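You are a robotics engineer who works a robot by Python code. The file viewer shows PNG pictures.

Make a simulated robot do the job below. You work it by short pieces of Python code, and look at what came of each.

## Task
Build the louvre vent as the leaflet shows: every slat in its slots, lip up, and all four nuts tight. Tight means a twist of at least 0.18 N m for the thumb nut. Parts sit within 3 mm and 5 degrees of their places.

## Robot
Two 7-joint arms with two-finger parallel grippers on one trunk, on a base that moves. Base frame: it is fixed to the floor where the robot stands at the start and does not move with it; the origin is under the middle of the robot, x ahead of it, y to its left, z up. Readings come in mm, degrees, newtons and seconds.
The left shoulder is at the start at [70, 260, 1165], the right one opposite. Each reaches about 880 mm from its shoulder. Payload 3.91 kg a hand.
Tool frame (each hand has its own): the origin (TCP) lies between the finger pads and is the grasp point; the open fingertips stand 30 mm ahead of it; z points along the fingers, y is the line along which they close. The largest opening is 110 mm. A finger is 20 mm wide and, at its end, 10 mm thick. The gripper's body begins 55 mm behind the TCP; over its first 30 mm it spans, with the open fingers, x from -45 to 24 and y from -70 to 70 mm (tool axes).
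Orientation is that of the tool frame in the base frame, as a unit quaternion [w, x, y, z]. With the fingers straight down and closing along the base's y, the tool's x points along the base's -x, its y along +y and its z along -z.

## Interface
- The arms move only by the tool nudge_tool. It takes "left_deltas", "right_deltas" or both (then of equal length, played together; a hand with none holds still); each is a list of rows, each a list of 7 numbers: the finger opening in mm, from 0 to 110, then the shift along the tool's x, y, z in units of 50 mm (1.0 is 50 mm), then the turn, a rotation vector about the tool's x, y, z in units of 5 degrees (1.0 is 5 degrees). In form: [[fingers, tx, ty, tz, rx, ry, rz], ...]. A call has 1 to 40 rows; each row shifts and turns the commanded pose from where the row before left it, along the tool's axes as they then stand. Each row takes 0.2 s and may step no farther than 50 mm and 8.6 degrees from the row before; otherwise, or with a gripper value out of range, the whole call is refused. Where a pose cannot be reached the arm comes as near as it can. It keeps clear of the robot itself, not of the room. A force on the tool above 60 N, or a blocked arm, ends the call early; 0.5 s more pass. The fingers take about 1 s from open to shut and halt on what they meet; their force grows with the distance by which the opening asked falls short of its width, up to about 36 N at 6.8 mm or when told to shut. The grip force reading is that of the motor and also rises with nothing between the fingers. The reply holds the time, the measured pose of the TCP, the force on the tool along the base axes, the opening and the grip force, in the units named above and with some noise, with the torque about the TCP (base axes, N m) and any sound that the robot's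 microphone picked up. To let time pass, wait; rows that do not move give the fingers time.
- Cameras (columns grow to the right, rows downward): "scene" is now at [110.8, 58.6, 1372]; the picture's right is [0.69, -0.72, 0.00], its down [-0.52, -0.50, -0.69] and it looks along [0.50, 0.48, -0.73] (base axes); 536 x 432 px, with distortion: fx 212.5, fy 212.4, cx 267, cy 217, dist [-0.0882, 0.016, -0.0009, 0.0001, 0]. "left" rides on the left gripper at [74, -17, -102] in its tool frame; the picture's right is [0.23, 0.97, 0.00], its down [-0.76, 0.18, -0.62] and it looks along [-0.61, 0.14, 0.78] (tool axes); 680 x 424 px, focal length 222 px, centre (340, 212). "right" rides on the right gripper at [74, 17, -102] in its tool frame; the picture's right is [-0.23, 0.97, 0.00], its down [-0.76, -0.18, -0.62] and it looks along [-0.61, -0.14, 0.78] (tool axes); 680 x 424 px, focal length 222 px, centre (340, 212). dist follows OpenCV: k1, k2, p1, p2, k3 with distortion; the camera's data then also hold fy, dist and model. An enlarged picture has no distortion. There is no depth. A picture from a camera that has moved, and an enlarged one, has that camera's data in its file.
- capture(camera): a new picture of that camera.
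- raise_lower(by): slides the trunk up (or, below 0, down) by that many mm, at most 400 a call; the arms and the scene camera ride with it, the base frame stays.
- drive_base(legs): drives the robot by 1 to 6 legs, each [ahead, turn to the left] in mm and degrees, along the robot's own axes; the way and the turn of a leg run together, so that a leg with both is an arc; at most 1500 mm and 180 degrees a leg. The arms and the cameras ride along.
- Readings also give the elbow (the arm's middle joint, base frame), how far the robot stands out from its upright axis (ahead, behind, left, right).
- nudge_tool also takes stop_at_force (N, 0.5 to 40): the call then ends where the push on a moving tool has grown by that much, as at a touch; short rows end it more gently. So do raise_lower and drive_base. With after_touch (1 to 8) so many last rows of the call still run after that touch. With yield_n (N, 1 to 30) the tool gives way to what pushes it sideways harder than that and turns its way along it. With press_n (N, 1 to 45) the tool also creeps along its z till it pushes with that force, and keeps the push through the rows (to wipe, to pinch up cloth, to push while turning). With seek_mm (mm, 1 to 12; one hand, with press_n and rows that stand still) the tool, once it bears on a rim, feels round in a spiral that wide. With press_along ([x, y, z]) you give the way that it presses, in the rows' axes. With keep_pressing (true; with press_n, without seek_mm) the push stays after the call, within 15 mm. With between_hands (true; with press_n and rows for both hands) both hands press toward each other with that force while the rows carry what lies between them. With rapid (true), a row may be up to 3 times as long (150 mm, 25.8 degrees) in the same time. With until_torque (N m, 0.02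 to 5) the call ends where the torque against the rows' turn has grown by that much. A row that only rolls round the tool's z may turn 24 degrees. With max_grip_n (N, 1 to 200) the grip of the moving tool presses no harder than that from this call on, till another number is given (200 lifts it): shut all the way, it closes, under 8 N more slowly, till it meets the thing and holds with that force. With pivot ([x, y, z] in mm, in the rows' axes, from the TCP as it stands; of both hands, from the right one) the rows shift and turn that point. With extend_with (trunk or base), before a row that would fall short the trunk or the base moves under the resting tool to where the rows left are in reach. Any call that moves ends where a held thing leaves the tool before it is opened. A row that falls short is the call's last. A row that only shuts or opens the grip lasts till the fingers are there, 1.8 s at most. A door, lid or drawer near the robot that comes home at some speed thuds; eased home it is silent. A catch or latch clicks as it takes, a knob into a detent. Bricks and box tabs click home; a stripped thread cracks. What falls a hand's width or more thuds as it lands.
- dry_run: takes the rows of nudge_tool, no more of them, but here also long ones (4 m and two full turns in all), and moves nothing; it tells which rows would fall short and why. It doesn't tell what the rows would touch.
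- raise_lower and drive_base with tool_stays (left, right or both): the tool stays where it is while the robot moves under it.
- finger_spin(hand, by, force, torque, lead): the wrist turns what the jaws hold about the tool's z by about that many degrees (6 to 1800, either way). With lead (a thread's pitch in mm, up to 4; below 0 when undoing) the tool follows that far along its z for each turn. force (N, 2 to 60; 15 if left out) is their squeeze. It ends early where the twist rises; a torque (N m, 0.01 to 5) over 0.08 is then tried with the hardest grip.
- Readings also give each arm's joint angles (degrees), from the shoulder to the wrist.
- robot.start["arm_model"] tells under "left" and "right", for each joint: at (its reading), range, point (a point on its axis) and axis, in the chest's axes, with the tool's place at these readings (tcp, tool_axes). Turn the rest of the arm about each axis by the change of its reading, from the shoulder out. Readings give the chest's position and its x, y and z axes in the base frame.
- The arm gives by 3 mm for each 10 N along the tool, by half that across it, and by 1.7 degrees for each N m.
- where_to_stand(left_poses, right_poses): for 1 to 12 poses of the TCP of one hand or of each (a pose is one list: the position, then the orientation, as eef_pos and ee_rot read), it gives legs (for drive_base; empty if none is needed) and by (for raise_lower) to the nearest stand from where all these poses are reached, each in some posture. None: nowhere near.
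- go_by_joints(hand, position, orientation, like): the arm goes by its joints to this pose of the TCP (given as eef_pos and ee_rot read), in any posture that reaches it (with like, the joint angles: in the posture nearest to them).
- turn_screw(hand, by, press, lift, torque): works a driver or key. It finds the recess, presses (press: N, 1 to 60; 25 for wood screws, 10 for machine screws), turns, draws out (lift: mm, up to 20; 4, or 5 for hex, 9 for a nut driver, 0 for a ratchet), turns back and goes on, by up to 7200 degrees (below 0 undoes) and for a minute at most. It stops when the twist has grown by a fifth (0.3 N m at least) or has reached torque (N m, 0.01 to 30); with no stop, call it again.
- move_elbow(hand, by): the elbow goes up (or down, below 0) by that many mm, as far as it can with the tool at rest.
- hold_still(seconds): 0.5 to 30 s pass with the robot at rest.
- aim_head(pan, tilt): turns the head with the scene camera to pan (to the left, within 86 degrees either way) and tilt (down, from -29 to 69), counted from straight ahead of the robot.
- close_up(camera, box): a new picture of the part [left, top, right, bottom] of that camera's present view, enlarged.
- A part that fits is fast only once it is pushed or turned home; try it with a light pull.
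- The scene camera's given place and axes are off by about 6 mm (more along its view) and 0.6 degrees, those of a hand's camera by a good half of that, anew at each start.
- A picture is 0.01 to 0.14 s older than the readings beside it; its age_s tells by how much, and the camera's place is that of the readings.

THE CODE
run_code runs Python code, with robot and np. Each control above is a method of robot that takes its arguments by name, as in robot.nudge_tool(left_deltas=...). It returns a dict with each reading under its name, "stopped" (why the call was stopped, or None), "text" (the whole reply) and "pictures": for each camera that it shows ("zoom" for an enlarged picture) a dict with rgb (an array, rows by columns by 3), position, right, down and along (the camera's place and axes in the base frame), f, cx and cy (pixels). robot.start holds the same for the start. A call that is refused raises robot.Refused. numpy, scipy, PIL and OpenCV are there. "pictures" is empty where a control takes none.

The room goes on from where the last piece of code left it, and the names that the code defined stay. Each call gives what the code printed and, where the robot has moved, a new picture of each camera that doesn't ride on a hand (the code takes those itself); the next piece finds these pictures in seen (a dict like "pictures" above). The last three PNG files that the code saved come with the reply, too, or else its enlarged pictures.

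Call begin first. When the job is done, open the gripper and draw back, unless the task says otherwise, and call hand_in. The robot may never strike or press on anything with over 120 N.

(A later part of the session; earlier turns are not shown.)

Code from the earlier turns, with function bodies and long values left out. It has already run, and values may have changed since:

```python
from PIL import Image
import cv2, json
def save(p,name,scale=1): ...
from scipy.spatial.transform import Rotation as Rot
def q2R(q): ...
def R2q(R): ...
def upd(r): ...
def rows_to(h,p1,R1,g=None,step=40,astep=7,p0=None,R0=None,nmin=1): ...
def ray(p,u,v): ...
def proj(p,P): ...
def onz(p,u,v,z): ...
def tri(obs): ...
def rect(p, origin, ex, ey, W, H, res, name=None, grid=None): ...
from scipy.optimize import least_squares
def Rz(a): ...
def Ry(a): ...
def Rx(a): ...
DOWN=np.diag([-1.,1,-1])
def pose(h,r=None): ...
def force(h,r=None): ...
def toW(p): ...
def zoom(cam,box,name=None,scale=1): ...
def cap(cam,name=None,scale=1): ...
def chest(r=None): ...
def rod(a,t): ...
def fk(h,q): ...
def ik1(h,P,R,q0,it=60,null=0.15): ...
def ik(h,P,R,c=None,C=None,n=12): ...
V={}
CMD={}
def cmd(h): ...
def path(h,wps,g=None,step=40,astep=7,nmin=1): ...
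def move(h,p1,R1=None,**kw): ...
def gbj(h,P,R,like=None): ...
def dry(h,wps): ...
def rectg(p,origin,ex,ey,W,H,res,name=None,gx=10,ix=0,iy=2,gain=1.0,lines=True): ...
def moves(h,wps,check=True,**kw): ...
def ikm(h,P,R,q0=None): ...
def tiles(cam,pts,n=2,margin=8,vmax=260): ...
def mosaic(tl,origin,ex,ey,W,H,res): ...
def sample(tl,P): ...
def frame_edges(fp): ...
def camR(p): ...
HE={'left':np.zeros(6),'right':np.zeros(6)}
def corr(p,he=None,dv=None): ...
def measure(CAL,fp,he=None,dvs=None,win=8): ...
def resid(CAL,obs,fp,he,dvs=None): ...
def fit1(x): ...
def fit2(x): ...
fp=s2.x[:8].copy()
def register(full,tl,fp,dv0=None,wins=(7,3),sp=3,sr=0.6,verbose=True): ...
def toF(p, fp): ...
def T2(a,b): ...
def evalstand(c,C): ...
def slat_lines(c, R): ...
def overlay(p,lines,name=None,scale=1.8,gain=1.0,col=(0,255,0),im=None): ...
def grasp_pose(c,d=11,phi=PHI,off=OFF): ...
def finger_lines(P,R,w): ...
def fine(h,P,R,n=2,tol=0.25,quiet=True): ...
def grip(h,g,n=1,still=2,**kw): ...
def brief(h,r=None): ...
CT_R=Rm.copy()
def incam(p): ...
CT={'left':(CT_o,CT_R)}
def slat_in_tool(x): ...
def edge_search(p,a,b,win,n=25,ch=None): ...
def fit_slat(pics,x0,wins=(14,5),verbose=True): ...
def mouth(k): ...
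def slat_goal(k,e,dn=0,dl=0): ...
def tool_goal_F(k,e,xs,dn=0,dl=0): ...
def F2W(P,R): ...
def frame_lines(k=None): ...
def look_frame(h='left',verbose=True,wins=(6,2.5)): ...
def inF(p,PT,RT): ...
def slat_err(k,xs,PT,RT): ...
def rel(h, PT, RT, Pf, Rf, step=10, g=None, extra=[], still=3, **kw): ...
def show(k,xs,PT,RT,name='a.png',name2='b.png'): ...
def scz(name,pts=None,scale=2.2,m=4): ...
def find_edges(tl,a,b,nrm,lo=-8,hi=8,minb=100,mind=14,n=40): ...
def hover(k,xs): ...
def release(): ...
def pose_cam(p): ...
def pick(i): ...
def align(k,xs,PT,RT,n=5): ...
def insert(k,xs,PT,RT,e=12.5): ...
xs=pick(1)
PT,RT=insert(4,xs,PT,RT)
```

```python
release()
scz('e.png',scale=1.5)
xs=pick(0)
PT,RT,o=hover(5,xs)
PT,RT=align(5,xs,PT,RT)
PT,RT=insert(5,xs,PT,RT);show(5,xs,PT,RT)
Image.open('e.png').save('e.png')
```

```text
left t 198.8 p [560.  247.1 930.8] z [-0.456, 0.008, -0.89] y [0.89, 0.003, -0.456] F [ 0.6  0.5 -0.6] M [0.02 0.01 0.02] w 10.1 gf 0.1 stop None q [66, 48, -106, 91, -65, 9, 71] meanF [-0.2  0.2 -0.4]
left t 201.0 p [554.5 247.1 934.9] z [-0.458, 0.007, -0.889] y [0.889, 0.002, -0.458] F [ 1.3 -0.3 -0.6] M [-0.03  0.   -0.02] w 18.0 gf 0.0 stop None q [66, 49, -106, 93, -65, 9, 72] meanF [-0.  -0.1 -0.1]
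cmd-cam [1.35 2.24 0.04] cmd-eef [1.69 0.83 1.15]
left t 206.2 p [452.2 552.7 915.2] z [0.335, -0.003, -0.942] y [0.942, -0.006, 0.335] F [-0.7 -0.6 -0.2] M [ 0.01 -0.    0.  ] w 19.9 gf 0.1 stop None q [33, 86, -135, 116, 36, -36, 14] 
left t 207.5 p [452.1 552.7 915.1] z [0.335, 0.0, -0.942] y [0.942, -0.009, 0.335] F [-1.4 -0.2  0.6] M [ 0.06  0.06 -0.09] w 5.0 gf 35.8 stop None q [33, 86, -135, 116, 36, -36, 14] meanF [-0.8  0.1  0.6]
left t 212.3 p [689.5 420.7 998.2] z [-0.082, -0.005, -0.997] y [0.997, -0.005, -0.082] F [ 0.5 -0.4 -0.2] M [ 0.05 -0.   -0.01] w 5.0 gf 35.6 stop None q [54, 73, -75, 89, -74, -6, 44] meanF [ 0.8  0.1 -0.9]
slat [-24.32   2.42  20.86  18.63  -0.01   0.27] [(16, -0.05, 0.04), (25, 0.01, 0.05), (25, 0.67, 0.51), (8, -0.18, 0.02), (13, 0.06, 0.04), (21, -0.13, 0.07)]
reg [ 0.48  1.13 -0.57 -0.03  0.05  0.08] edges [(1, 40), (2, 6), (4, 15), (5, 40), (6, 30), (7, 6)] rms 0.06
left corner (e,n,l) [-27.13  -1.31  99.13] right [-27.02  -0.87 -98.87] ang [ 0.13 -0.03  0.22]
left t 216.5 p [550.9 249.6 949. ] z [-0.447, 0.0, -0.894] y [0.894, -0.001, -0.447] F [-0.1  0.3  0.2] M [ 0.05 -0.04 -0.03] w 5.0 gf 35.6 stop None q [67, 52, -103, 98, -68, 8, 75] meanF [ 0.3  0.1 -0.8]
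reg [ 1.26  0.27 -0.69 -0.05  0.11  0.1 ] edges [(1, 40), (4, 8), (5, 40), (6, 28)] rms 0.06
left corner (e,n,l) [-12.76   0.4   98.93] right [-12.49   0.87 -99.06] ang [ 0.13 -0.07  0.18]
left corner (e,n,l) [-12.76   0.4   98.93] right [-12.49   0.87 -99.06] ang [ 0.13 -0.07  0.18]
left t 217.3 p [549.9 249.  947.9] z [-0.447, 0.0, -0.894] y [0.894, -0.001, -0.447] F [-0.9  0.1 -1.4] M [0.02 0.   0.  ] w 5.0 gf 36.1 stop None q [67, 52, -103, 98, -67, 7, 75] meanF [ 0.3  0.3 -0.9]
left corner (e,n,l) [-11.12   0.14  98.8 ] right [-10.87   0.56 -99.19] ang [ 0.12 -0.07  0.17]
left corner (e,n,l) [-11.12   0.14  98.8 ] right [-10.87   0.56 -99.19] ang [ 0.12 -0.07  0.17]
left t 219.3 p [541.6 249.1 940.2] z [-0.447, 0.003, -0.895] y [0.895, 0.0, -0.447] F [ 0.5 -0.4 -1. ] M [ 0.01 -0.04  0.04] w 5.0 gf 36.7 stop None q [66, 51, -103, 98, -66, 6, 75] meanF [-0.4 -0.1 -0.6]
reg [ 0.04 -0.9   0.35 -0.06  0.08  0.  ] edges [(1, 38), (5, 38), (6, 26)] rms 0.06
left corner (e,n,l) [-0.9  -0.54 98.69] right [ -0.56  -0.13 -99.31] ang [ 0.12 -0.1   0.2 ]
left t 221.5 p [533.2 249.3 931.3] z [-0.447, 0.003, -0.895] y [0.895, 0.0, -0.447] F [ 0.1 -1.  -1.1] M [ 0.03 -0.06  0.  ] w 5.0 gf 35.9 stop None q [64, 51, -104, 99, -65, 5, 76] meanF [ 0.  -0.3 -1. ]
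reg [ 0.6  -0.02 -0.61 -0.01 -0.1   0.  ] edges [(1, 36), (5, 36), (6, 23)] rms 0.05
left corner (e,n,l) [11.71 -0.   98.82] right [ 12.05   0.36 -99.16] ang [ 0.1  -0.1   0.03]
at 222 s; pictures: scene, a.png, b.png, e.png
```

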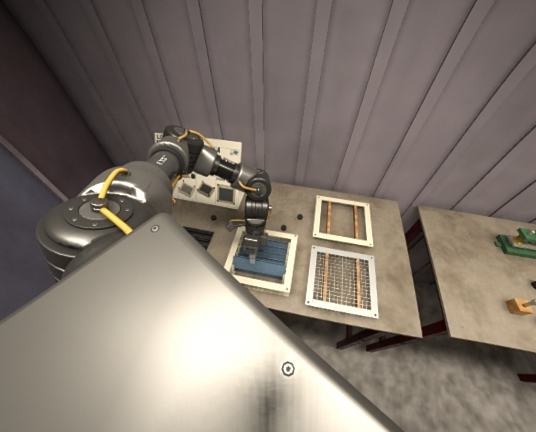

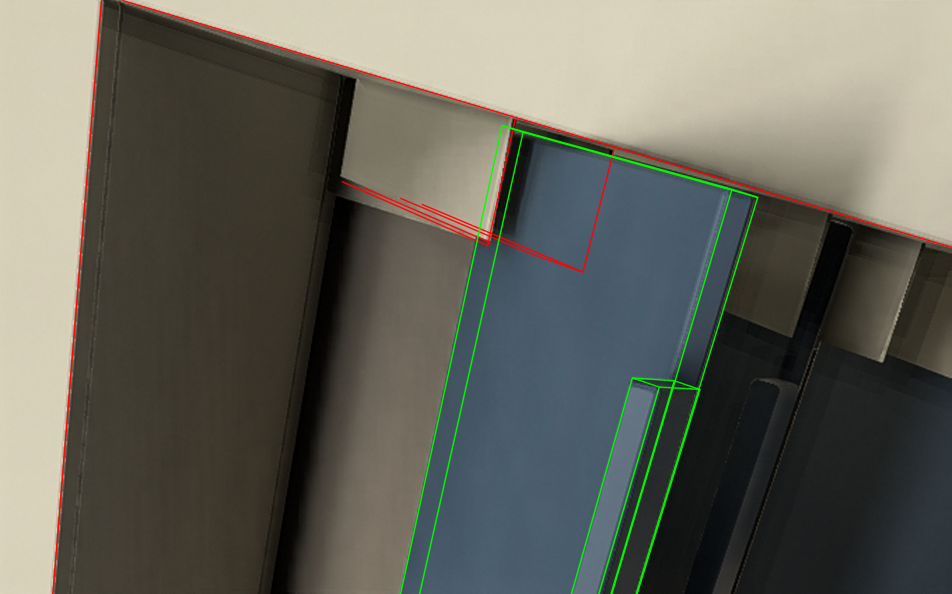

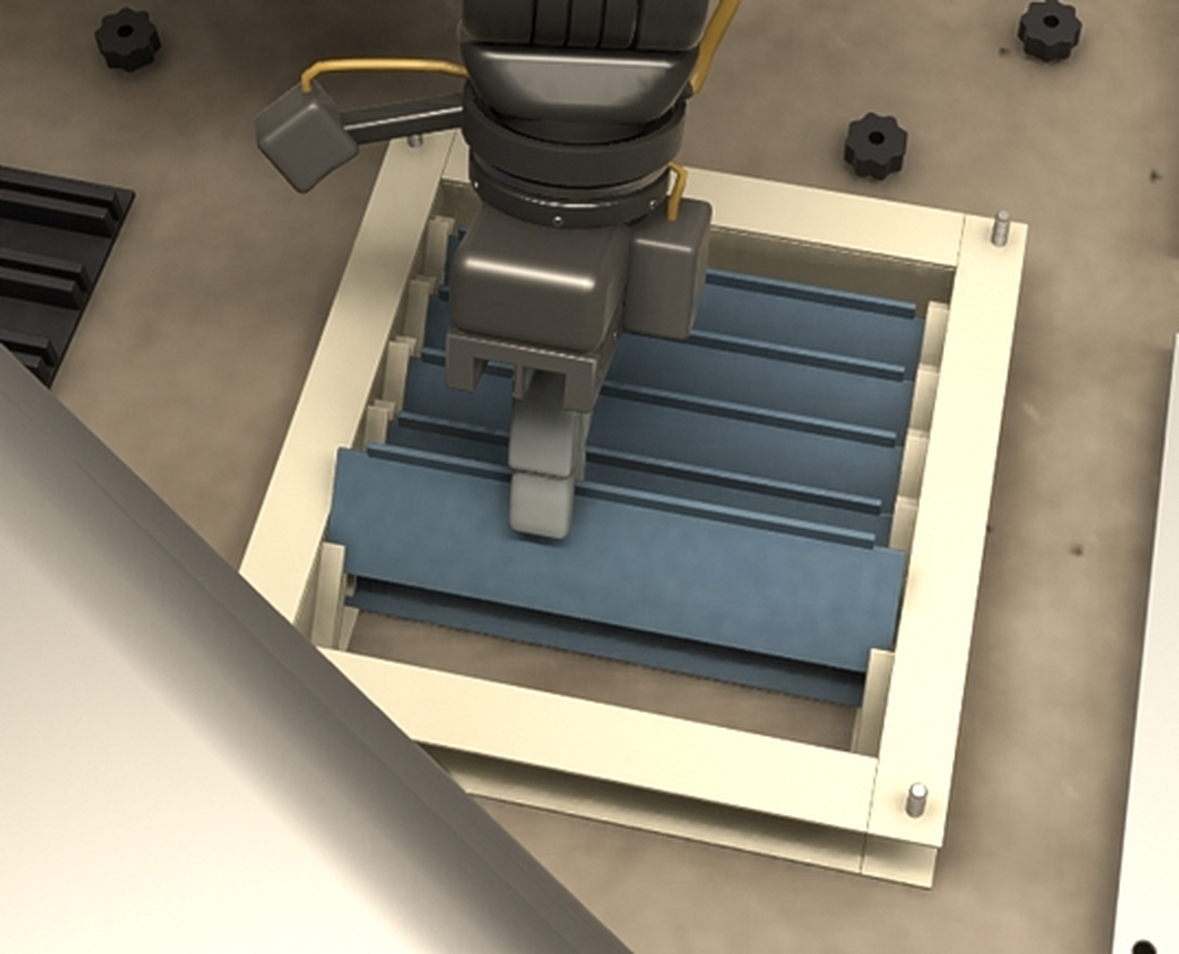

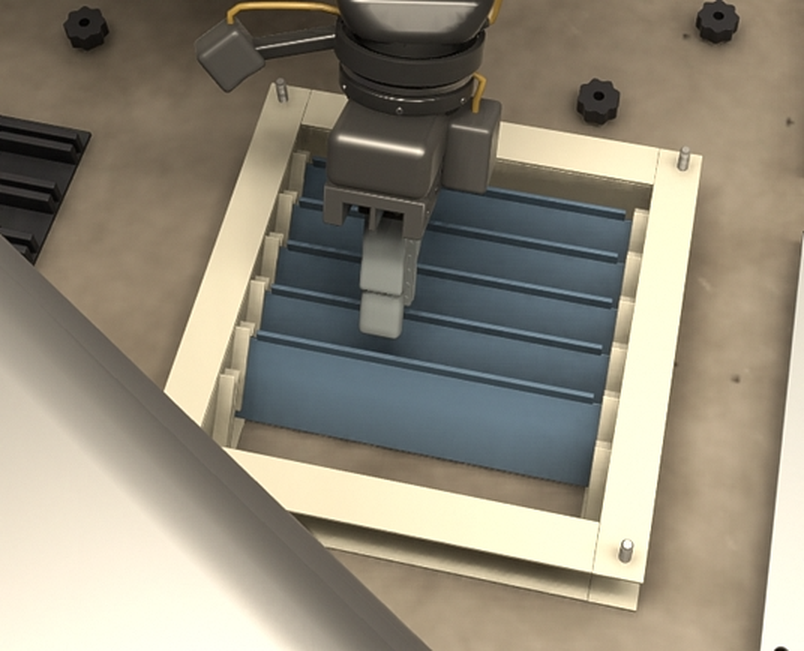

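```python
release()
p,R=cmd('left')
moves('left',[(p-R[:,2]*30,R),([580,250,1020],Ry(10)@Rz(-90)@DOWN)],g=100,still=3)
PT,RT,full,tl=look_frame()
z=zoom('left',[200,0,500,250])
L=sum([slat_lines(*slat_goal(k,49.5,dn=-1,dl=0)) for k in range(6)],[])
overlay(inF(z,PT,RT),L,'a.png',scale=2,gain=1.2)
save(z,'c.png',2)
scz('b.png');
```

```text
left t 222.5 p [532.9 249.2 931.4] z [-0.438, 0.004, -0.899] y [0.899, 0.001, -0.438] F [-0.1  0.2  0.1] M [0.   0.05 0.01] w 10.1 gf 0.6 stop None q [64, 51, -104, 99, -65, 4, 76] meanF [-0.1 -0.  -0.2]
left t 224.6 p [527.4 248.9 934. ] z [-0.438, 0.004, -0.899] y [0.899, -0.0, -0.438] F [-0.4 -0.1 -0.8] M [ 0.   -0.04  0.  ] w 18.0 gf 0.1 stop None q [64, 52, -103, 101, -65, 4, 77] meanF [-0.1 -0.   0.3]
left t 226.1 p [ 578.5  249.5 1020.2] z [-0.176, -0.008, -0.984] y [0.984, -0.003, -0.176] F [ 0.4 -0.5  0.3] M [-0.    0.02  0.01] w 99.5 gf 0.1 stop None q [74, 58, -99, 114, -73, -7, 86] meanF [0.1 0.  0.4]
reg [ 0.62 -0.61 -0.16 -0.01 -0.01  0.09] edges [(0, 29), (1, 28), (2, 17), (3, 39), (4, 33), (5, 24), (6, 40), (7, 40)] rms 0.07
at 226 s; pictures: scene, a.png, c.png, b.png
```

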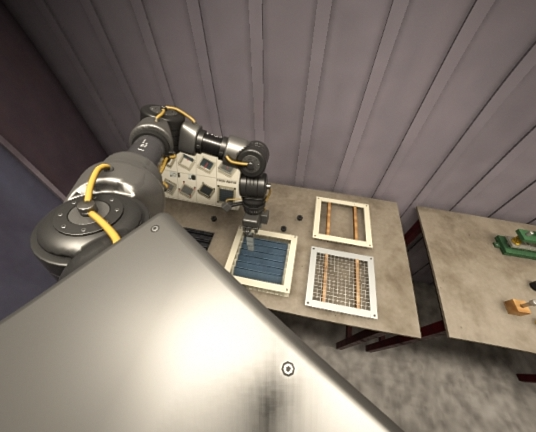

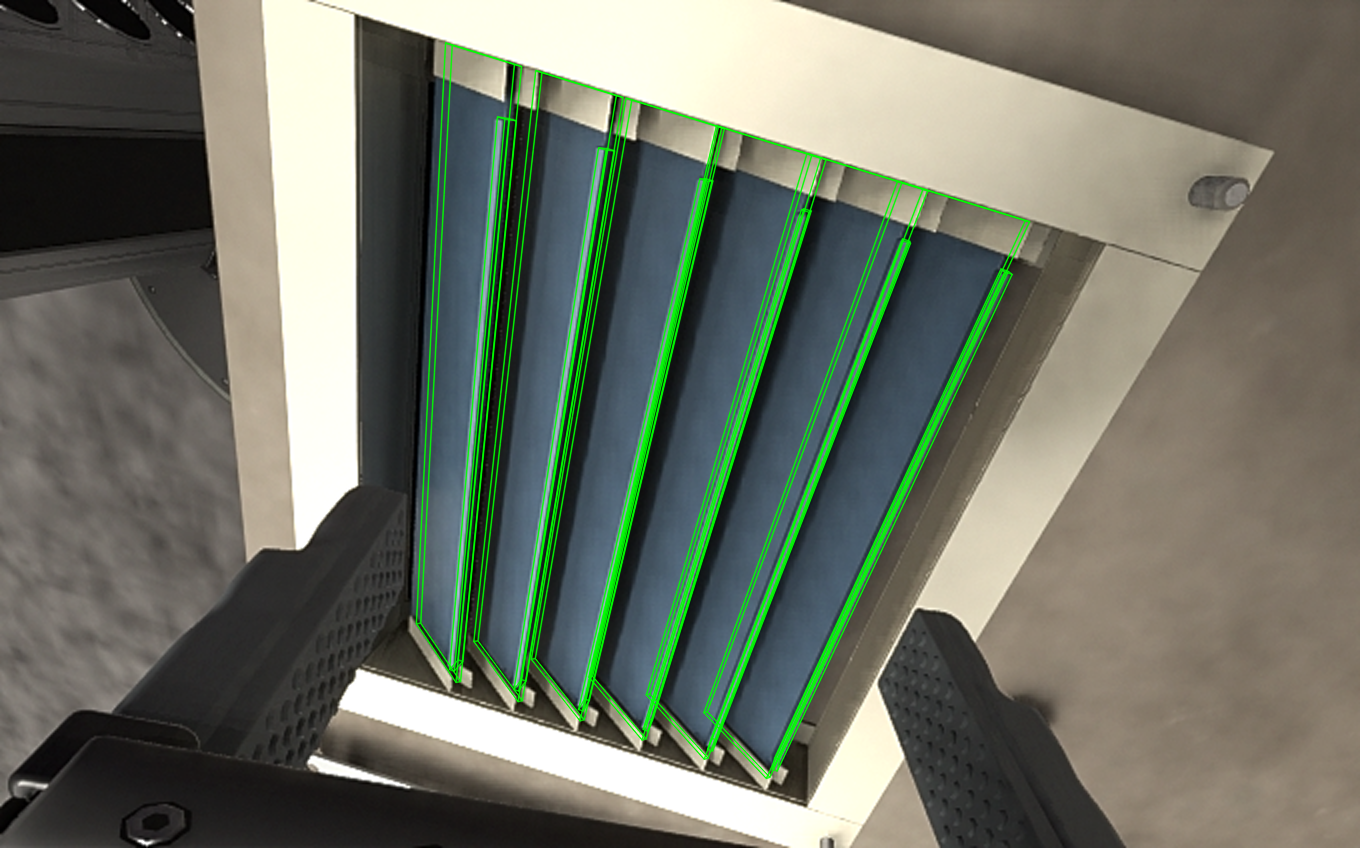

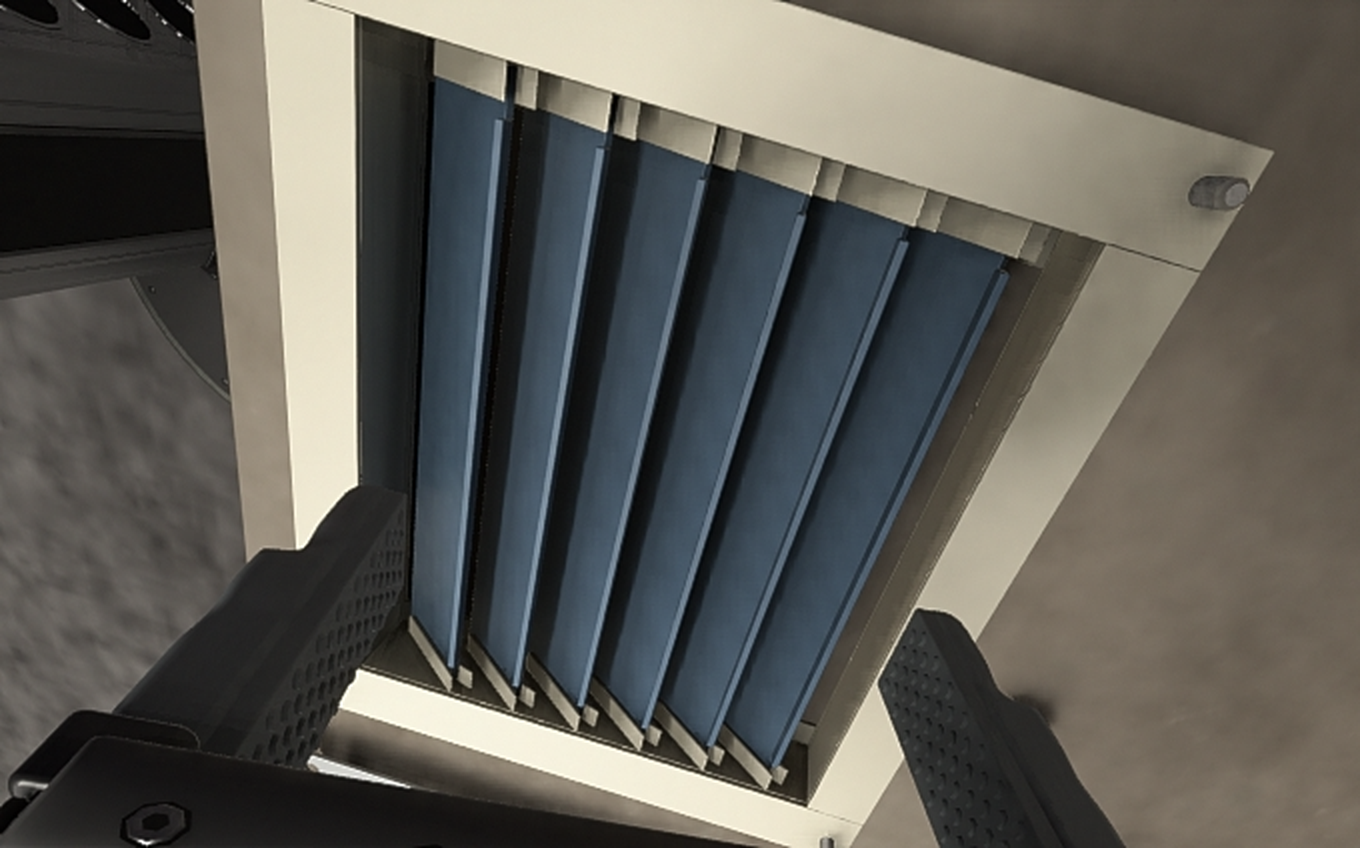

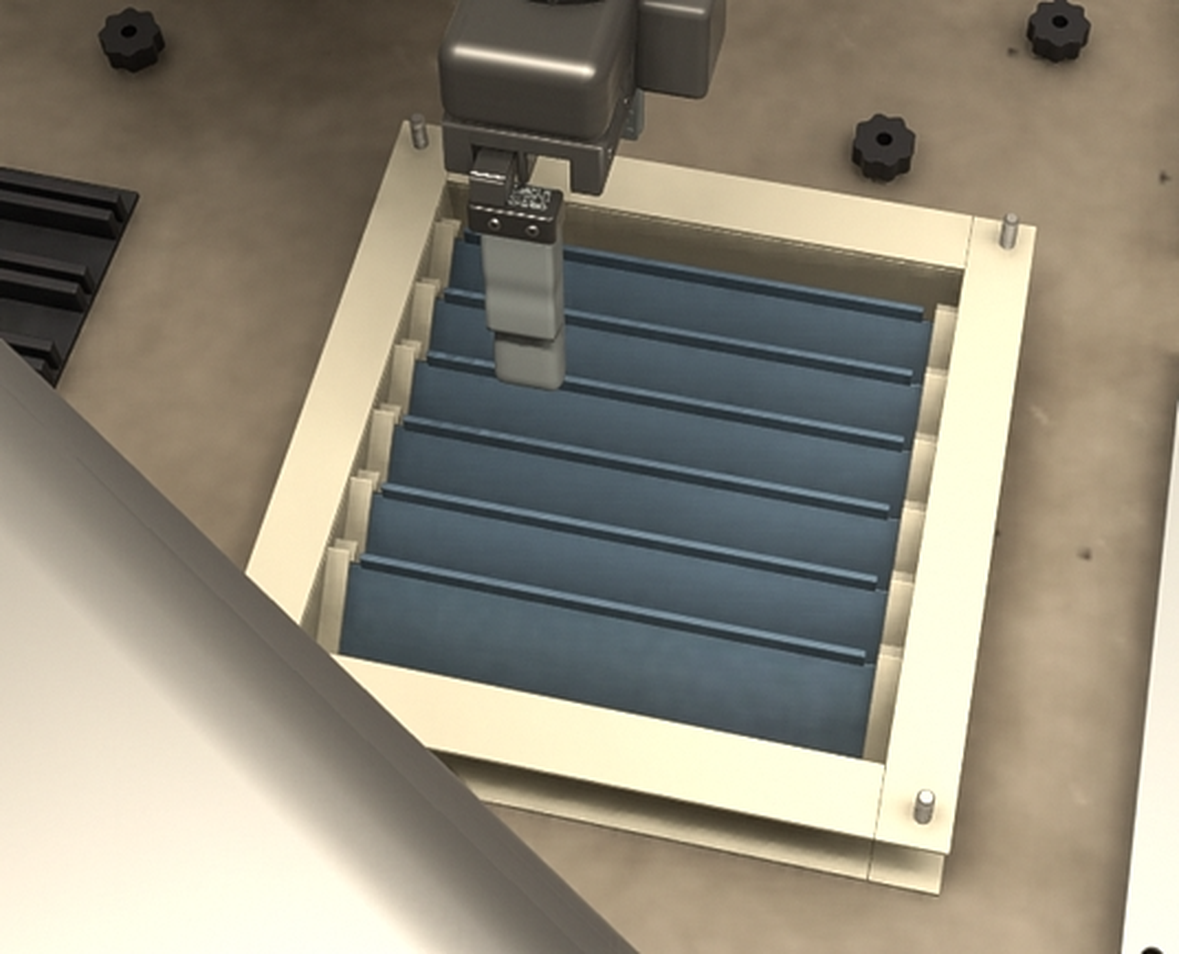

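```python
MV=[]
MC=[[420,-210,880],[420,70,880],[690,-210,880],[690,70,880]]
for P,R in [([560,-20,1060],Rz(-90)@DOWN),([620,100,960],Rx(-35)@Rz(-90)@DOWN),([720,-10,1060],Rz(-90)@DOWN)]:
    print(ikm('left',P,R))
r=moves('left',[([640,100,1060],None),([620,-20,1060],Rz(-90)@DOWN)],still=3)
MV.append(tiles('left',MC));save(MV[-1][0],'a.png',1.5)
r=moves('left',[([620,110,970],Rx(-35)@Rz(-90)@DOWN)],still=3)
MV.append(tiles('left',MC));save(MV[-1][0],'b.png',1.5)
```

```text
(16, [90, 14, -112, 97, -68, -2, 113])
(44, [44, 52, -72, 100, -39, -14, 57])
(14, [88, 15, -112, 60, -70, 9, 78])
left t 229.1 p [ 619.5  -18.4 1060.8] z [0.002, -0.003, -1.0] y [1.0, 0.0, 0.002] F [-0.   0.2  0. ] M [-0.    0.02  0.02] w 99.5 gf 0.1 stop None q [90, 17, -109, 86, -70, 1, 100] meanF [ 0.3 -0.2  0.2]
left t 231.3 p [619.6 110.8 969.5] z [-0.004, -0.577, -0.817] y [1.0, -0.005, -0.001] F [-0.6  0.4  0.4] M [0.01 0.05 0.  ] w 99.5 gf 0.0 stop None q [67, 55, -108, 105, -22, -10, 67] meanF [-0.  -0.2  0.2]
at 231 s; pictures: scene, a.png, b.png
```

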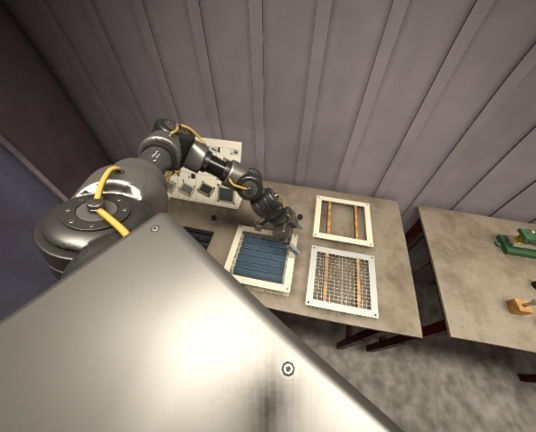

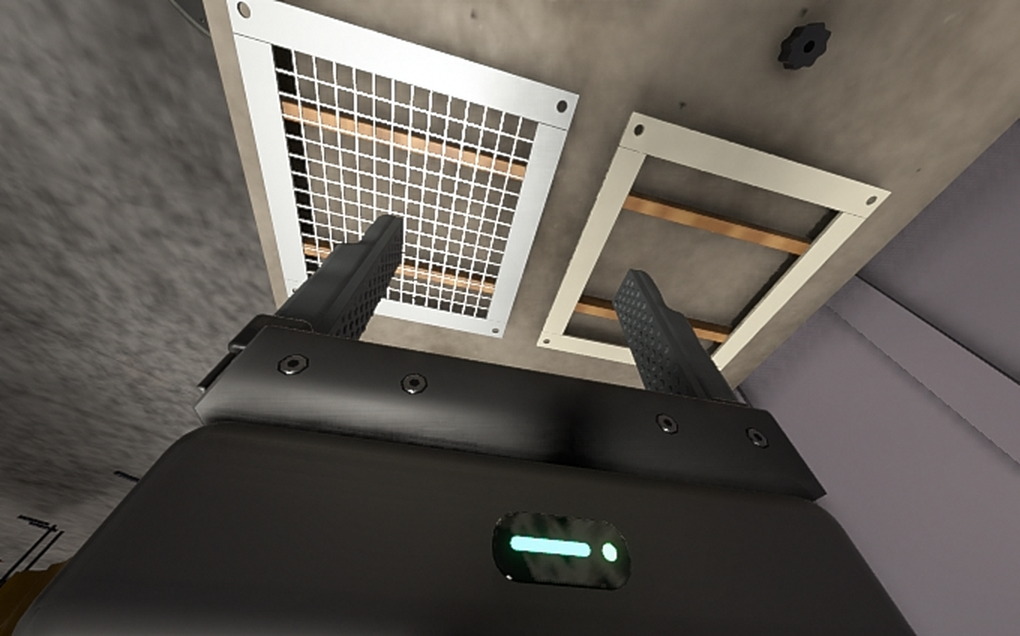

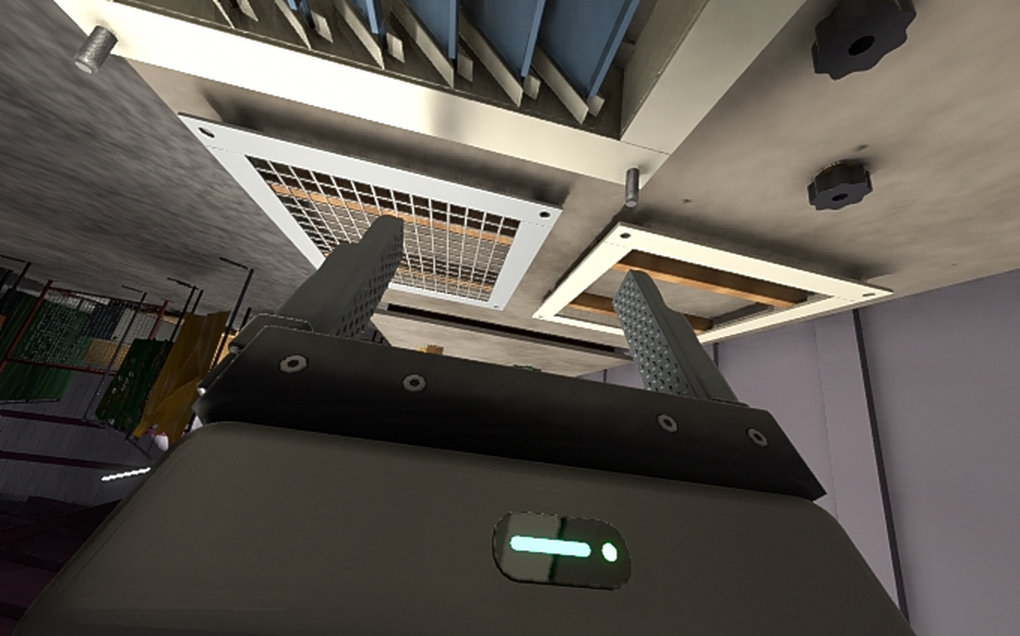

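```python
V['m2z']=zoom('left',[335,100,448,170],'a.png',1.8)
A=corr(MV[0][0]);B=corr(MV[1][0])
for n,a,b in [('mesh FL',(579,95),(563,207)),('mesh FR',(502,337),(503,310)),('mesh NL hole',(244,9),(207,132)),('mesh FL hole',(562,106),(544,214)),('mesh FR hole',(496,331),(496,306)),('cov NL',(634,112),(619,224)),('cov FL',(892,193),(892,293)),('cov NR',(536,346),(532,317)),('nut',(808,46),(839,197))]:
    print(n,tri([(A,(a[0]+.5)/1.5-.5,(a[1]+.5)/1.5-.5),(B,(b[0]+.5)/1.5-.5,(b[1]+.5)/1.5-.5)]))
im=mosaic([corr(t) for t in MV[0][1]],[700,80,872],[0,-1,0],[1,0,0],290,290,0.3);Image.fromarray(im).save('b.png')
```

```text
mesh FL (array([653.2 ,  39.32, 872.02]), [0.85, 0.85])
mesh FR (array([ 649.43, -203.79,  874.57]), [0.43, 0.43])
mesh NL hole (array([427.61,  33.75, 874.55]), [0.25, 0.25])
mesh FL hole (array([642.8 ,  30.19, 874.46]), [1.06, 1.06])
mesh FR hole (array([ 639.75, -197.84,  872.85]), [1.64, 1.64])
cov NL (array([695.37,  38.64, 874.56]), [1.55, 1.55])
cov FL (array([931.75,  34.49, 875.7 ]), [1.27, 1.27])
cov NR (array([ 691.58, -207.27,  875.55]), [0.48, 0.48])
nut (array([795.13, 100.85, 869.08]), [0.72, 0.72])
at 231 s; pictures: a.png, b.png
```

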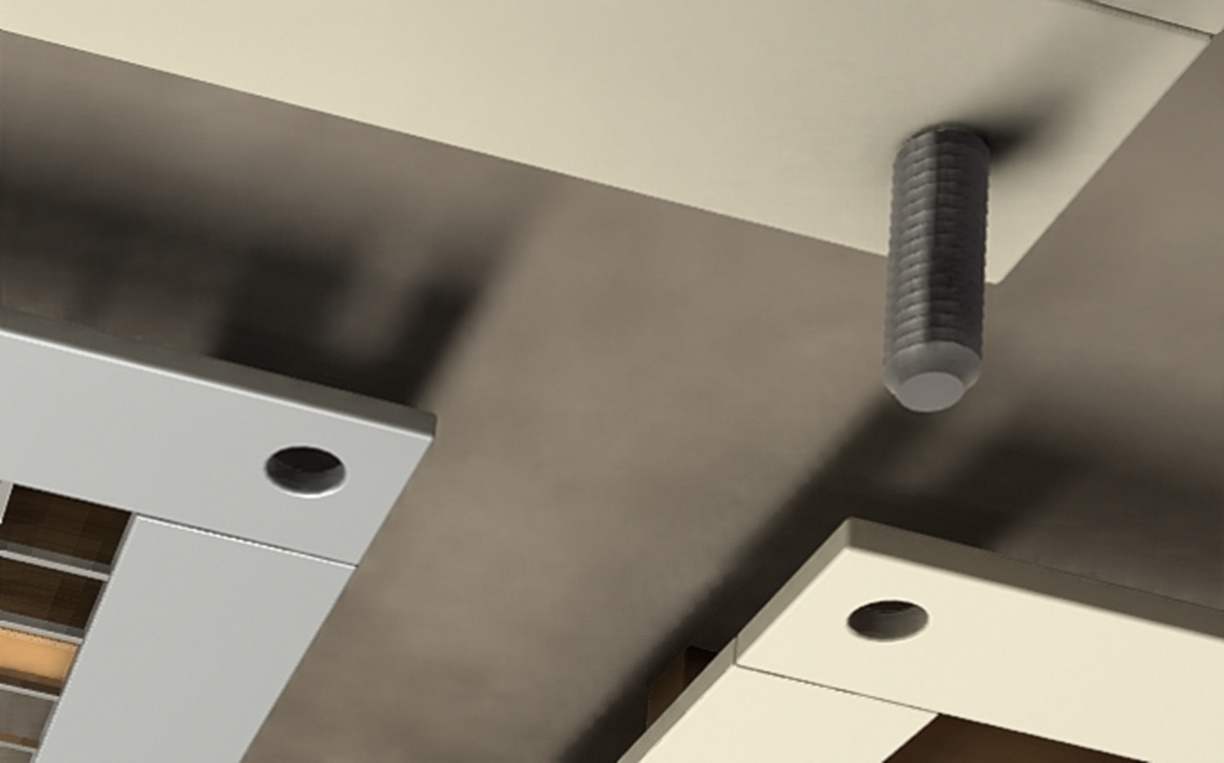

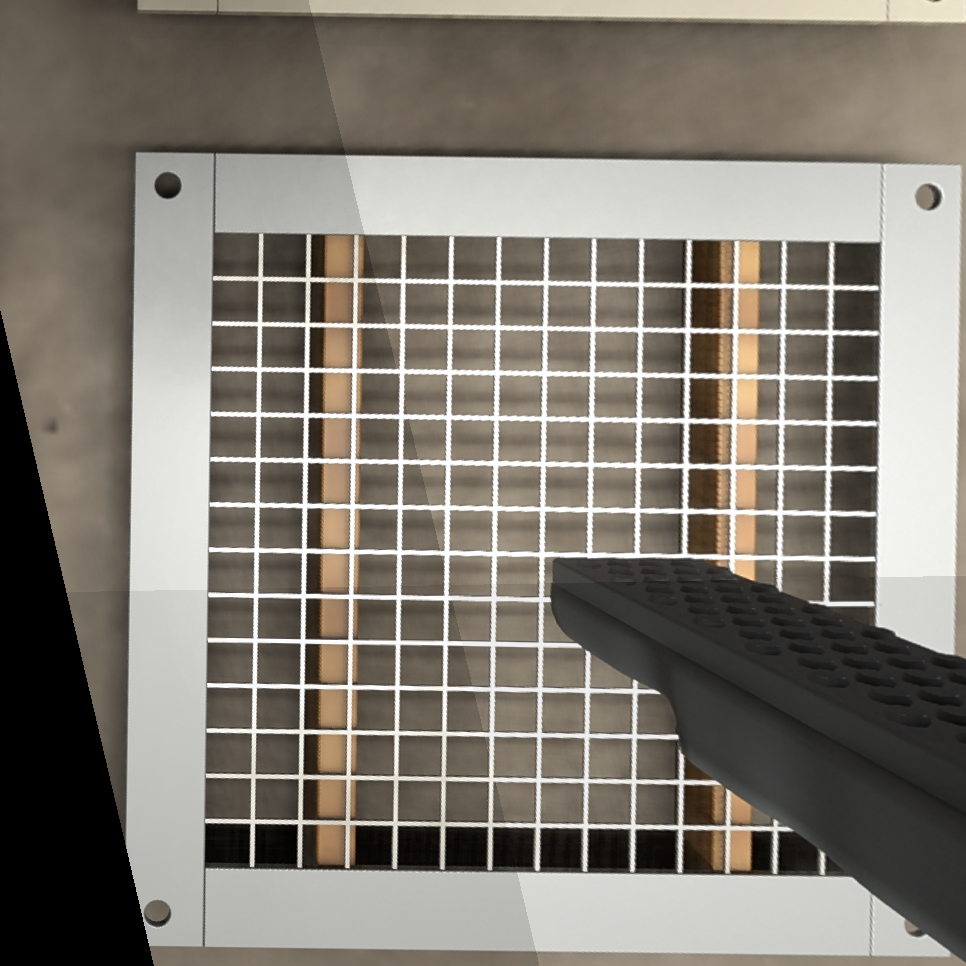

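```python
RLh=Rz(-90)@DOWN;RRh=Rz(90)@DOWN
def eval2(c,C,centres):
    mg=[]
    for P in centres:
        for h,sg,R,q0 in [('left',1,RLh,[70,45,-100,90,-65,0,60]),('right',-1,RRh,[70,45,-100,90,-65,0,60])]:
            q,err,m,pts=ik1(h,C.T@(np.array(P)+[0,sg*133,0]-c),C.T@R,q0,it=35)
            mg.append(round(m) if err<2 else -round(err))
    return mg
print(ik('right',[535,-215,900],RRh,np.array([100,70,1400]),np.eye(3)))
print(ik('right',[558,92,960],RRh,np.array([100,70,1400]),np.eye(3)))
mesh_c=[[535,-82,897],[535,-82,970],[558,225,970],[558,225,930]]
cov_c=[[813,-85,897],[813,-85,970],[558,225,970],[558,225,930]]
res=[]
for cx_ in [0,60,120,180,240]:
  for cy_ in [20,80,140]:
   for cz in [1300,1360,1420]:
    c=np.array([cx_,cy_,cz]);m1=eval2(c,np.eye(3),mesh_c);m2=eval2(c,np.eye(3),cov_c[:2])
    res.append((min(m1),min(m1[4:]+m2),cx_,cy_,cz,m1,m2))
for x in sorted(res,key=lambda x:-x[0])[:6]:print(x)
print()
for x in sorted(res,key=lambda x:-x[1])[:8]:print(x)
```

```text
[(19, array([  65.,   40., -102.,   99.,  -65.,  -23.,   56.]), array([ 449., -410., 1265.])), (7, array([   5.,    2.,    0.,  103.,    8., -108.,  -98.]), array([ 231., -206., 1026.])), (5, array([   7.,   11.,  -16.,  101.,   40., -110., -113.]), array([ 245., -253., 1033.]))]
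[(15, array([  78.,   -6., -110.,   79.,  -69.,   -8.,   86.]), array([ 533., -123., 1314.])), (3, array([  23.,  -11.,  -44.,   87.,   23., -112.,  -67.]), array([ 333., -100., 1069.]))]
(14, -270, 60, 80, 1300, [15, 16, 16, 14, 15, 16, 16, 16], [-270, -254, -246, -233])
(14, -296, 60, 80, 1360, [14, 18, 15, 16, 16, 16, 17, 15], [-296, -265, -264, -225])
(14, -323, 60, 80, 1420, [14, 21, 15, 18, 18, 15, 19, 14], [-323, -260, -290, -261])
(14, -244, 120, 80, 1300, [15, 15, 16, 14, 14, 17, 15, 16], [-244, 3, -210, 16])
(14, -269, 120, 80, 1360, [14, 18, 16, 15, 16, 16, 17, 15], [-269, -109, -240, 6])
(14, -291, 120, 80, 1420, [14, 21, 15, 17, 17, 15, 19, 15], [-291, -185, -262, -77])

(7, 7, 180, 20, 1300, [16, 15, 18, 7, 12, 9, 13, 9], [7, 15, 11, 14])
(7, 7, 240, 20, 1420, [13, 17, 14, 13, 16, 7, 19, 8], [10, 19, 14, 17])
(3, 6, 240, 20, 1360, [13, 15, 15, 3, 9, 6, 15, 7], [14, 18, 15, 16])
(3, 3, 240, 80, 1360, [12, 15, 9, 3, 7, 13, 13, 14], [3, 18, 9, 16])
(-46, 1, 240, 20, 1300, [15, 5, 14, -46, 1, 6, 6, 6], [15, 16, 15, 15])
(-45, -8, 240, 80, 1300, [10, 5, 9, -45, -8, 13, 4, 13], [8, 16, 11, 15])
(11, -34, 240, 80, 1420, [12, 20, 11, 13, 15, 13, 17, 13], [-34, 20, 4, 18])
(9, -43, 180, 20, 1360, [15, 16, 16, 14, 14, 9, 16, 9], [-43, 16, 8, 15])
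at 231 s; pictures: none, as the robot has not moved
```

```python
r=move('left',[600,190,1080],Rz(-100)@DOWN)
r=upd(robot.drive_base(legs=[[0,-25],[69,0],[0,55.5]]));CMD.clear();print(chest());brief('left');brief('right')
r=upd(robot.aim_head(pan=0,tilt=58))
dry('right',[([480,-250,1100],RRh)]);
print(ik('right',[480,-250,1100],RRh))
```

```text
left t 233.0 p [ 600.5  190.9 1080.8] z [-0.001, -0.007, -1.0] y [0.984, -0.18, 0.0] F [-0.5 -0.5  0.7] M [-0.01  0.   -0.02] w 99.5 gf 0.0 stop None q [92, 48, -112, 120, -70, -10, 91] 
(array([ 112.48,   80.  , 1431.7 ]), array([[ 1.  ,  0.01,  0.  ],
       [-0.01,  1.  ,  0.  ],
       [-0.  , -0.  ,  1.  ]]))
left t 238.3 p [ 540.2  392.9 1081.6] z [-0.002, -0.004, -1.0] y [0.94, 0.341, -0.003] F [ 0.4  0.  -0.4] M [-0.01  0.04 -0.01] w 99.5 gf 0.1 stop None q [92, 48, -112, 120, -71, -9, 91] 
right t 238.3 p [ 570.8 -252.  1253.9] z [-0.0, 0.004, -1.0] y [1.0, -0.005, -0.0] F [ 0.4  0.5 -0.6] M [-0.02 -0.01 -0.03] w 110.1 gf 0.0 stop None q [126, 44, -126, 119, -70, 18, -111] 
dry: every row is in reach
[(11, array([  96.,   52., -115.,  133.,  -72.,  -11.,   78.]), array([ 432., -465., 1443.])), (2, array([-64., 141.,  29., 133., -43., -12.,  77.]), array([ 464., -409., 1538.])), (1, array([105., -22., 130., 133.,  55., -12.,  77.]), array([ 534.,  -68., 1503.]))]
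at 240 s; pictures: scene
```

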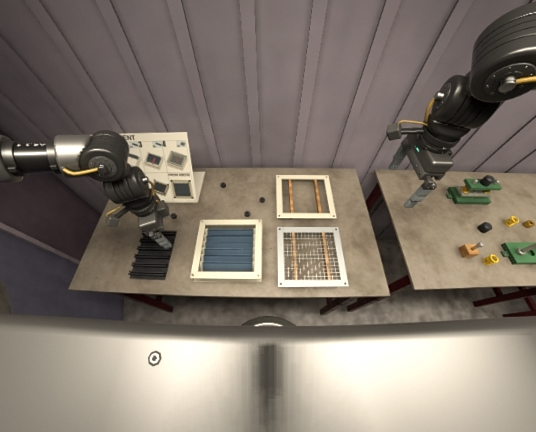

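```python
r=upd(robot.raise_lower(by=-35));CMD.clear()
r=move('left',[520,480,1060],RLh)
r=moves('right',[([540,-200,1130],Rz(-180)@DOWN),([520,-100,1080],RRh)])
FC=[[435,95,895],[435,355,895],[685,95,895],[685,355,895]]
CALR=[];ims=[]
for P,R in [([550,170,1060],RRh),([560,120,1010],Rx(15)@RRh),([520,150,1050],Rz(45)@DOWN),([560,160,1060],Ry(-10)@Rz(135)@DOWN),([480,150,1030],Ry(-15)@Rz(80)@DOWN),([590,130,1050],Ry(15)@Rz(90)@DOWN)]:
    print(ikm('right',P,R))
    try: r=move('right',P,R,still=3,quiet=True)
    except RuntimeError as e: print(e);continue
    full,tl=tiles('right',FC);CALR.append((full,tl));ims.append(full['rgb'][:280])
while len(ims)<6: ims.append(ims[0]*0)
Image.fromarray(np.vstack([np.hstack(ims[i:i+2]) for i in (0,2,4)]).astype(np.uint8)).save('a.png')
brief('right')
```

```text
left t 241.9 p [ 520.8  479.8 1058.8] z [-0.0, 0.004, -1.0] y [1.0, -0.002, -0.0] F [ 0.   0.5 -0.4] M [0.01 0.02 0.  ] w 99.5 gf 0.0 stop None q [94, 62, -113, 120, -72, -8, 57] 
right t 247.7 p [ 519.6 -100.9 1079.6] z [0.0, 0.0, -1.0] y [-1.0, -0.0, 0.0] F [-0.9 -0.   0.1] M [0.01 0.02 0.01] w 110.1 gf 0.1 stop None q [102, 24, -118, 126, -65, -4, 98] 
(7, [95, -16, -111, 84, -69, 7, 100])
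(22, [79, 3, -103, 93, -62, -11, 86])
(10, [90, -13, -108, 91, -72, -1, 149])
(7, [94, -16, -112, 89, -69, -5, 59])
(3, [91, -20, -114, 104, -74, -17, 134])
(9, [94, -14, -117, 68, -68, 29, 82])
right t 261.1 p [ 588.5  129.7 1048.8] z [-0.26, -0.0, -0.966] y [-0.966, 0.001, 0.26] F [-0.3  0.4 -0.1] M [-0.03  0.01 -0.03] w 110.1 gf 0.1 stop None q [93, -14, -116, 67, -68, 28, 82] meanF [-0.1  0.1  0.1]
at 261 s; pictures: scene, a.png
```

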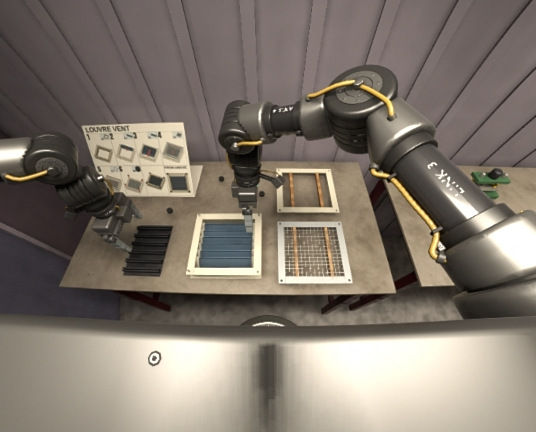

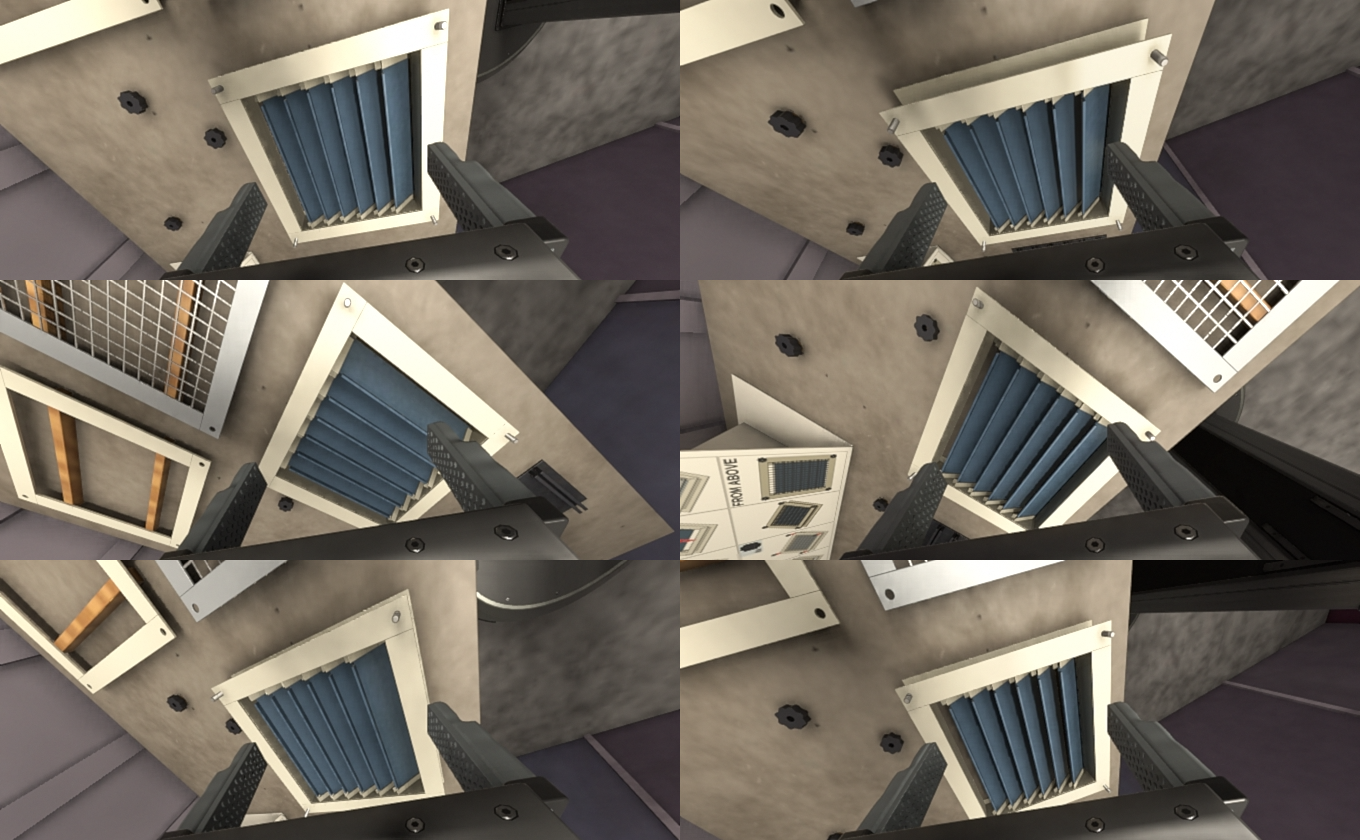

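```python
nv=len(CALR);he=np.zeros(6);dvs=np.zeros((nv,6));fpr=fp.copy()
for win in (8,4,2.5):
    obs=measure(CALR,fpr,he,dvs,win=win)
    def fit3(x):
        dv=x[10:].reshape(nv,6);f_=np.r_[x[:4],fp[4:]]
        return np.r_[np.concatenate(resid(CALR,obs,f_,x[4:10],dv))/0.3,x[4:7]/2.5,x[7:10]/0.4,(x[:4]-fp[:4])/np.array([1.5,1.5,1,0.3]),(dv[:,:3]/0.5).ravel(),(dv[:,3:]/0.1).ravel()]
    s3=least_squares(fit3,np.r_[fpr[:4],he,dvs.ravel()],loss='soft_l1',f_scale=2)
    fpr[:4]=s3.x[:4];he=s3.x[4:10];dvs=s3.x[10:].reshape(nv,6)
print(fp[:4],fpr[:4],he);print(dvs);print(np.std(np.concatenate(resid(CALR,obs,fpr,he,dvs))))
HE['right']=he.copy()
Rm_=Rot.from_matrix(np.array([c[0]['tR'].T@camR(c[0]) for c in CALR])).mean().as_matrix();print(Rm_.T)
mir=np.diag([1,-1,1]);CTr=np.array([-mir@CT_R[:,0],mir@CT_R[:,1],mir@CT_R[:,2]]).T;print(np.degrees(Rot.from_matrix(CTr.T@Rm_).as_rotvec()))
CT['right']=(np.array([74,17,-102.]),Rot.from_matrix([CTr,Rm_]).mean().as_matrix())
r=move('right',[535,-150,1050],RRh,still=3)
MV.append(tiles('right',MC));save(MV[-1][0],'a.png',1.5)
```

```text
[558.02 224.78 895.08  -0.02] [556.97 223.39 894.29  -0.11] [ 0.52  0.56  4.82  0.32 -0.38  0.01]
[[-0.09 -0.77  0.12  0.01  0.    0.07]
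 [ 0.8   0.42 -0.03 -0.04 -0.07 -0.01]
 [-0.11  0.19 -0.45  0.04 -0.1  -0.01]
 [-0.2   0.    0.55 -0.1   0.1   0.  ]
 [ 0.35 -0.43 -0.4  -0.07 -0.   -0.09]
 [-0.51  0.7   0.42 -0.01 -0.02 -0.04]]
0.09501754709632089
[[-0.23  0.97  0.  ]
 [-0.76 -0.18 -0.62]
 [-0.61 -0.14  0.78]]
[-0.01 -0.06  0.07]
right t 263.8 p [ 534.6 -150.1 1048.6] z [-0.003, -0.002, -1.0] y [-1.0, 0.004, 0.003] F [ 0.2  0.4 -0.9] M [-0.   -0.03  0.01] w 110.1 gf 0.2 stop None q [97, 31, -120, 121, -64, -7, 86] meanF [ 0.1 -0.3  0. ]
at 264 s; pictures: scene, a.png
```

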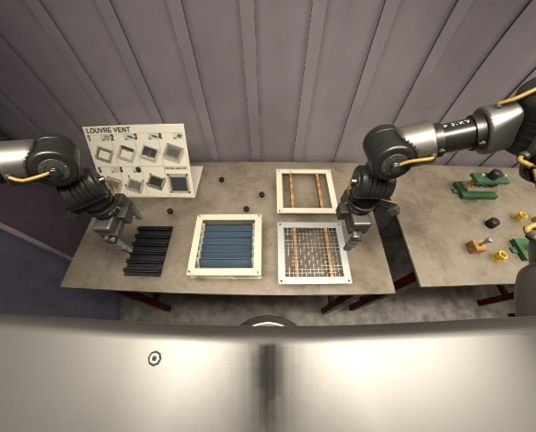

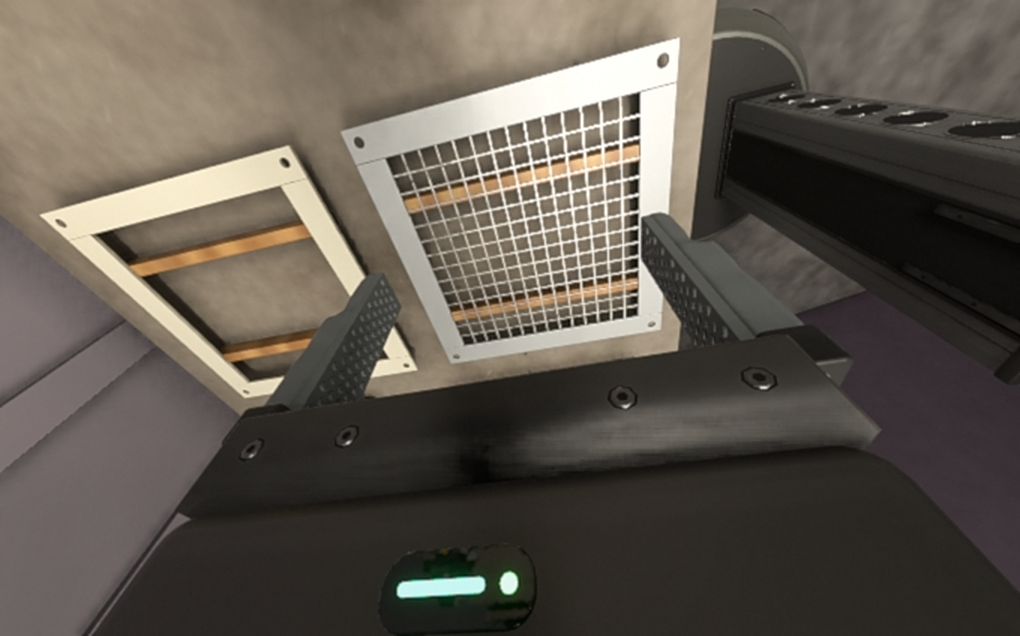

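```python
def fit_plate(view,pp,wins=(7,3),free=(0,1,2,3),verbose=True):
    pp=np.array(pp,float);he=HE.get(view[0]['cam'],np.zeros(6));C_=[view];free=list(free)
    for w in wins:
        ob=measure(C_,pp,he,None,win=w)
        def f(x):
            q=pp.copy();q[free]=x;return np.concatenate(resid(C_,ob,q,he))/0.3
        s_=least_squares(f,pp[free],loss='soft_l1');pp[free]=s_.x
    if verbose: print(view[0]['cam'],'plate',pp[:4],'edges',[(o[1],len(o[2])) for o in ob],'rms %.2f'%(np.std(s_.fun)*0.3))
    return pp
mp0=np.r_[534,-82.5,873.5,-0.8,fp[4:]]
m1=fit_plate(MV[0],mp0);m3=fit_plate(MV[2],mp0)
def holes(view,pp,name=None,res=0.1,half=16):
    out=[];ims=[]
    tl=[toF(corr(t),pp) for t in view[1]]
    for sx,sy in [(1,1),(1,-1),(-1,1),(-1,-1)]:
        c=np.array([sx*108.5,sy*113.5])
        im=mosaic(tl,[c[0]+half,c[1]+half,0],[0,-1,0],[1,0,0],2*half,2*half,res);ims.append(im)
    return np.hstack(ims)
a=holes(MV[0],m1);b=holes(MV[2],m3)
im=np.vstack([a,b]).copy()
for i in range(4):
    for j in range(2): cv2.circle(im,(160+320*i,160+320*j),40,(0,255,0),1,cv2.LINE_AA)
Image.fromarray(im).save('a.png')
Z=corr(V['m2z'])
def T1(u,v): return ((u+.5)/1.8-.5,(v+.5)/1.8-.5)
def vert(p,top,bot,z):
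    P=onz(p,*T1(*top),z);o,d=ray(p,*T1(*bot));t=((P-o)[:2]@d[:2])/(d[:2]@d[:2]);return P,(o+t*d)
print('mesh th',vert(Z,(434,437),(435,415),873.5))
print('cover th',vert(Z,(848,547),(850,518),874.5))
print('stud',vert(Z,(942,158),(929,391),895))
```

```text
left plate [534.22 -81.6  874.34  -0.83] edges [(0, 39), (1, 40), (2, 35), (3, 24), (4, 38), (5, 39), (6, 38), (7, 22)] rms 0.16
right plate [532.25 -84.39 871.84  -0.71] edges [(0, 40), (1, 23), (2, 33), (3, 40), (4, 40), (5, 28), (6, 36), (7, 36)] rms 0.13
mesh th (array([652.87,  37.83, 873.5 ]), array([652.73,  37.79, 871.07]))
cover th (array([695.28,  37.38, 874.5 ]), array([695.31,  37.4 , 871.25]))
stud (array([666.09, 107.97, 895.  ]), array([665.97, 107.9 , 912.88]))
at 264 s; pictures: a.png
```

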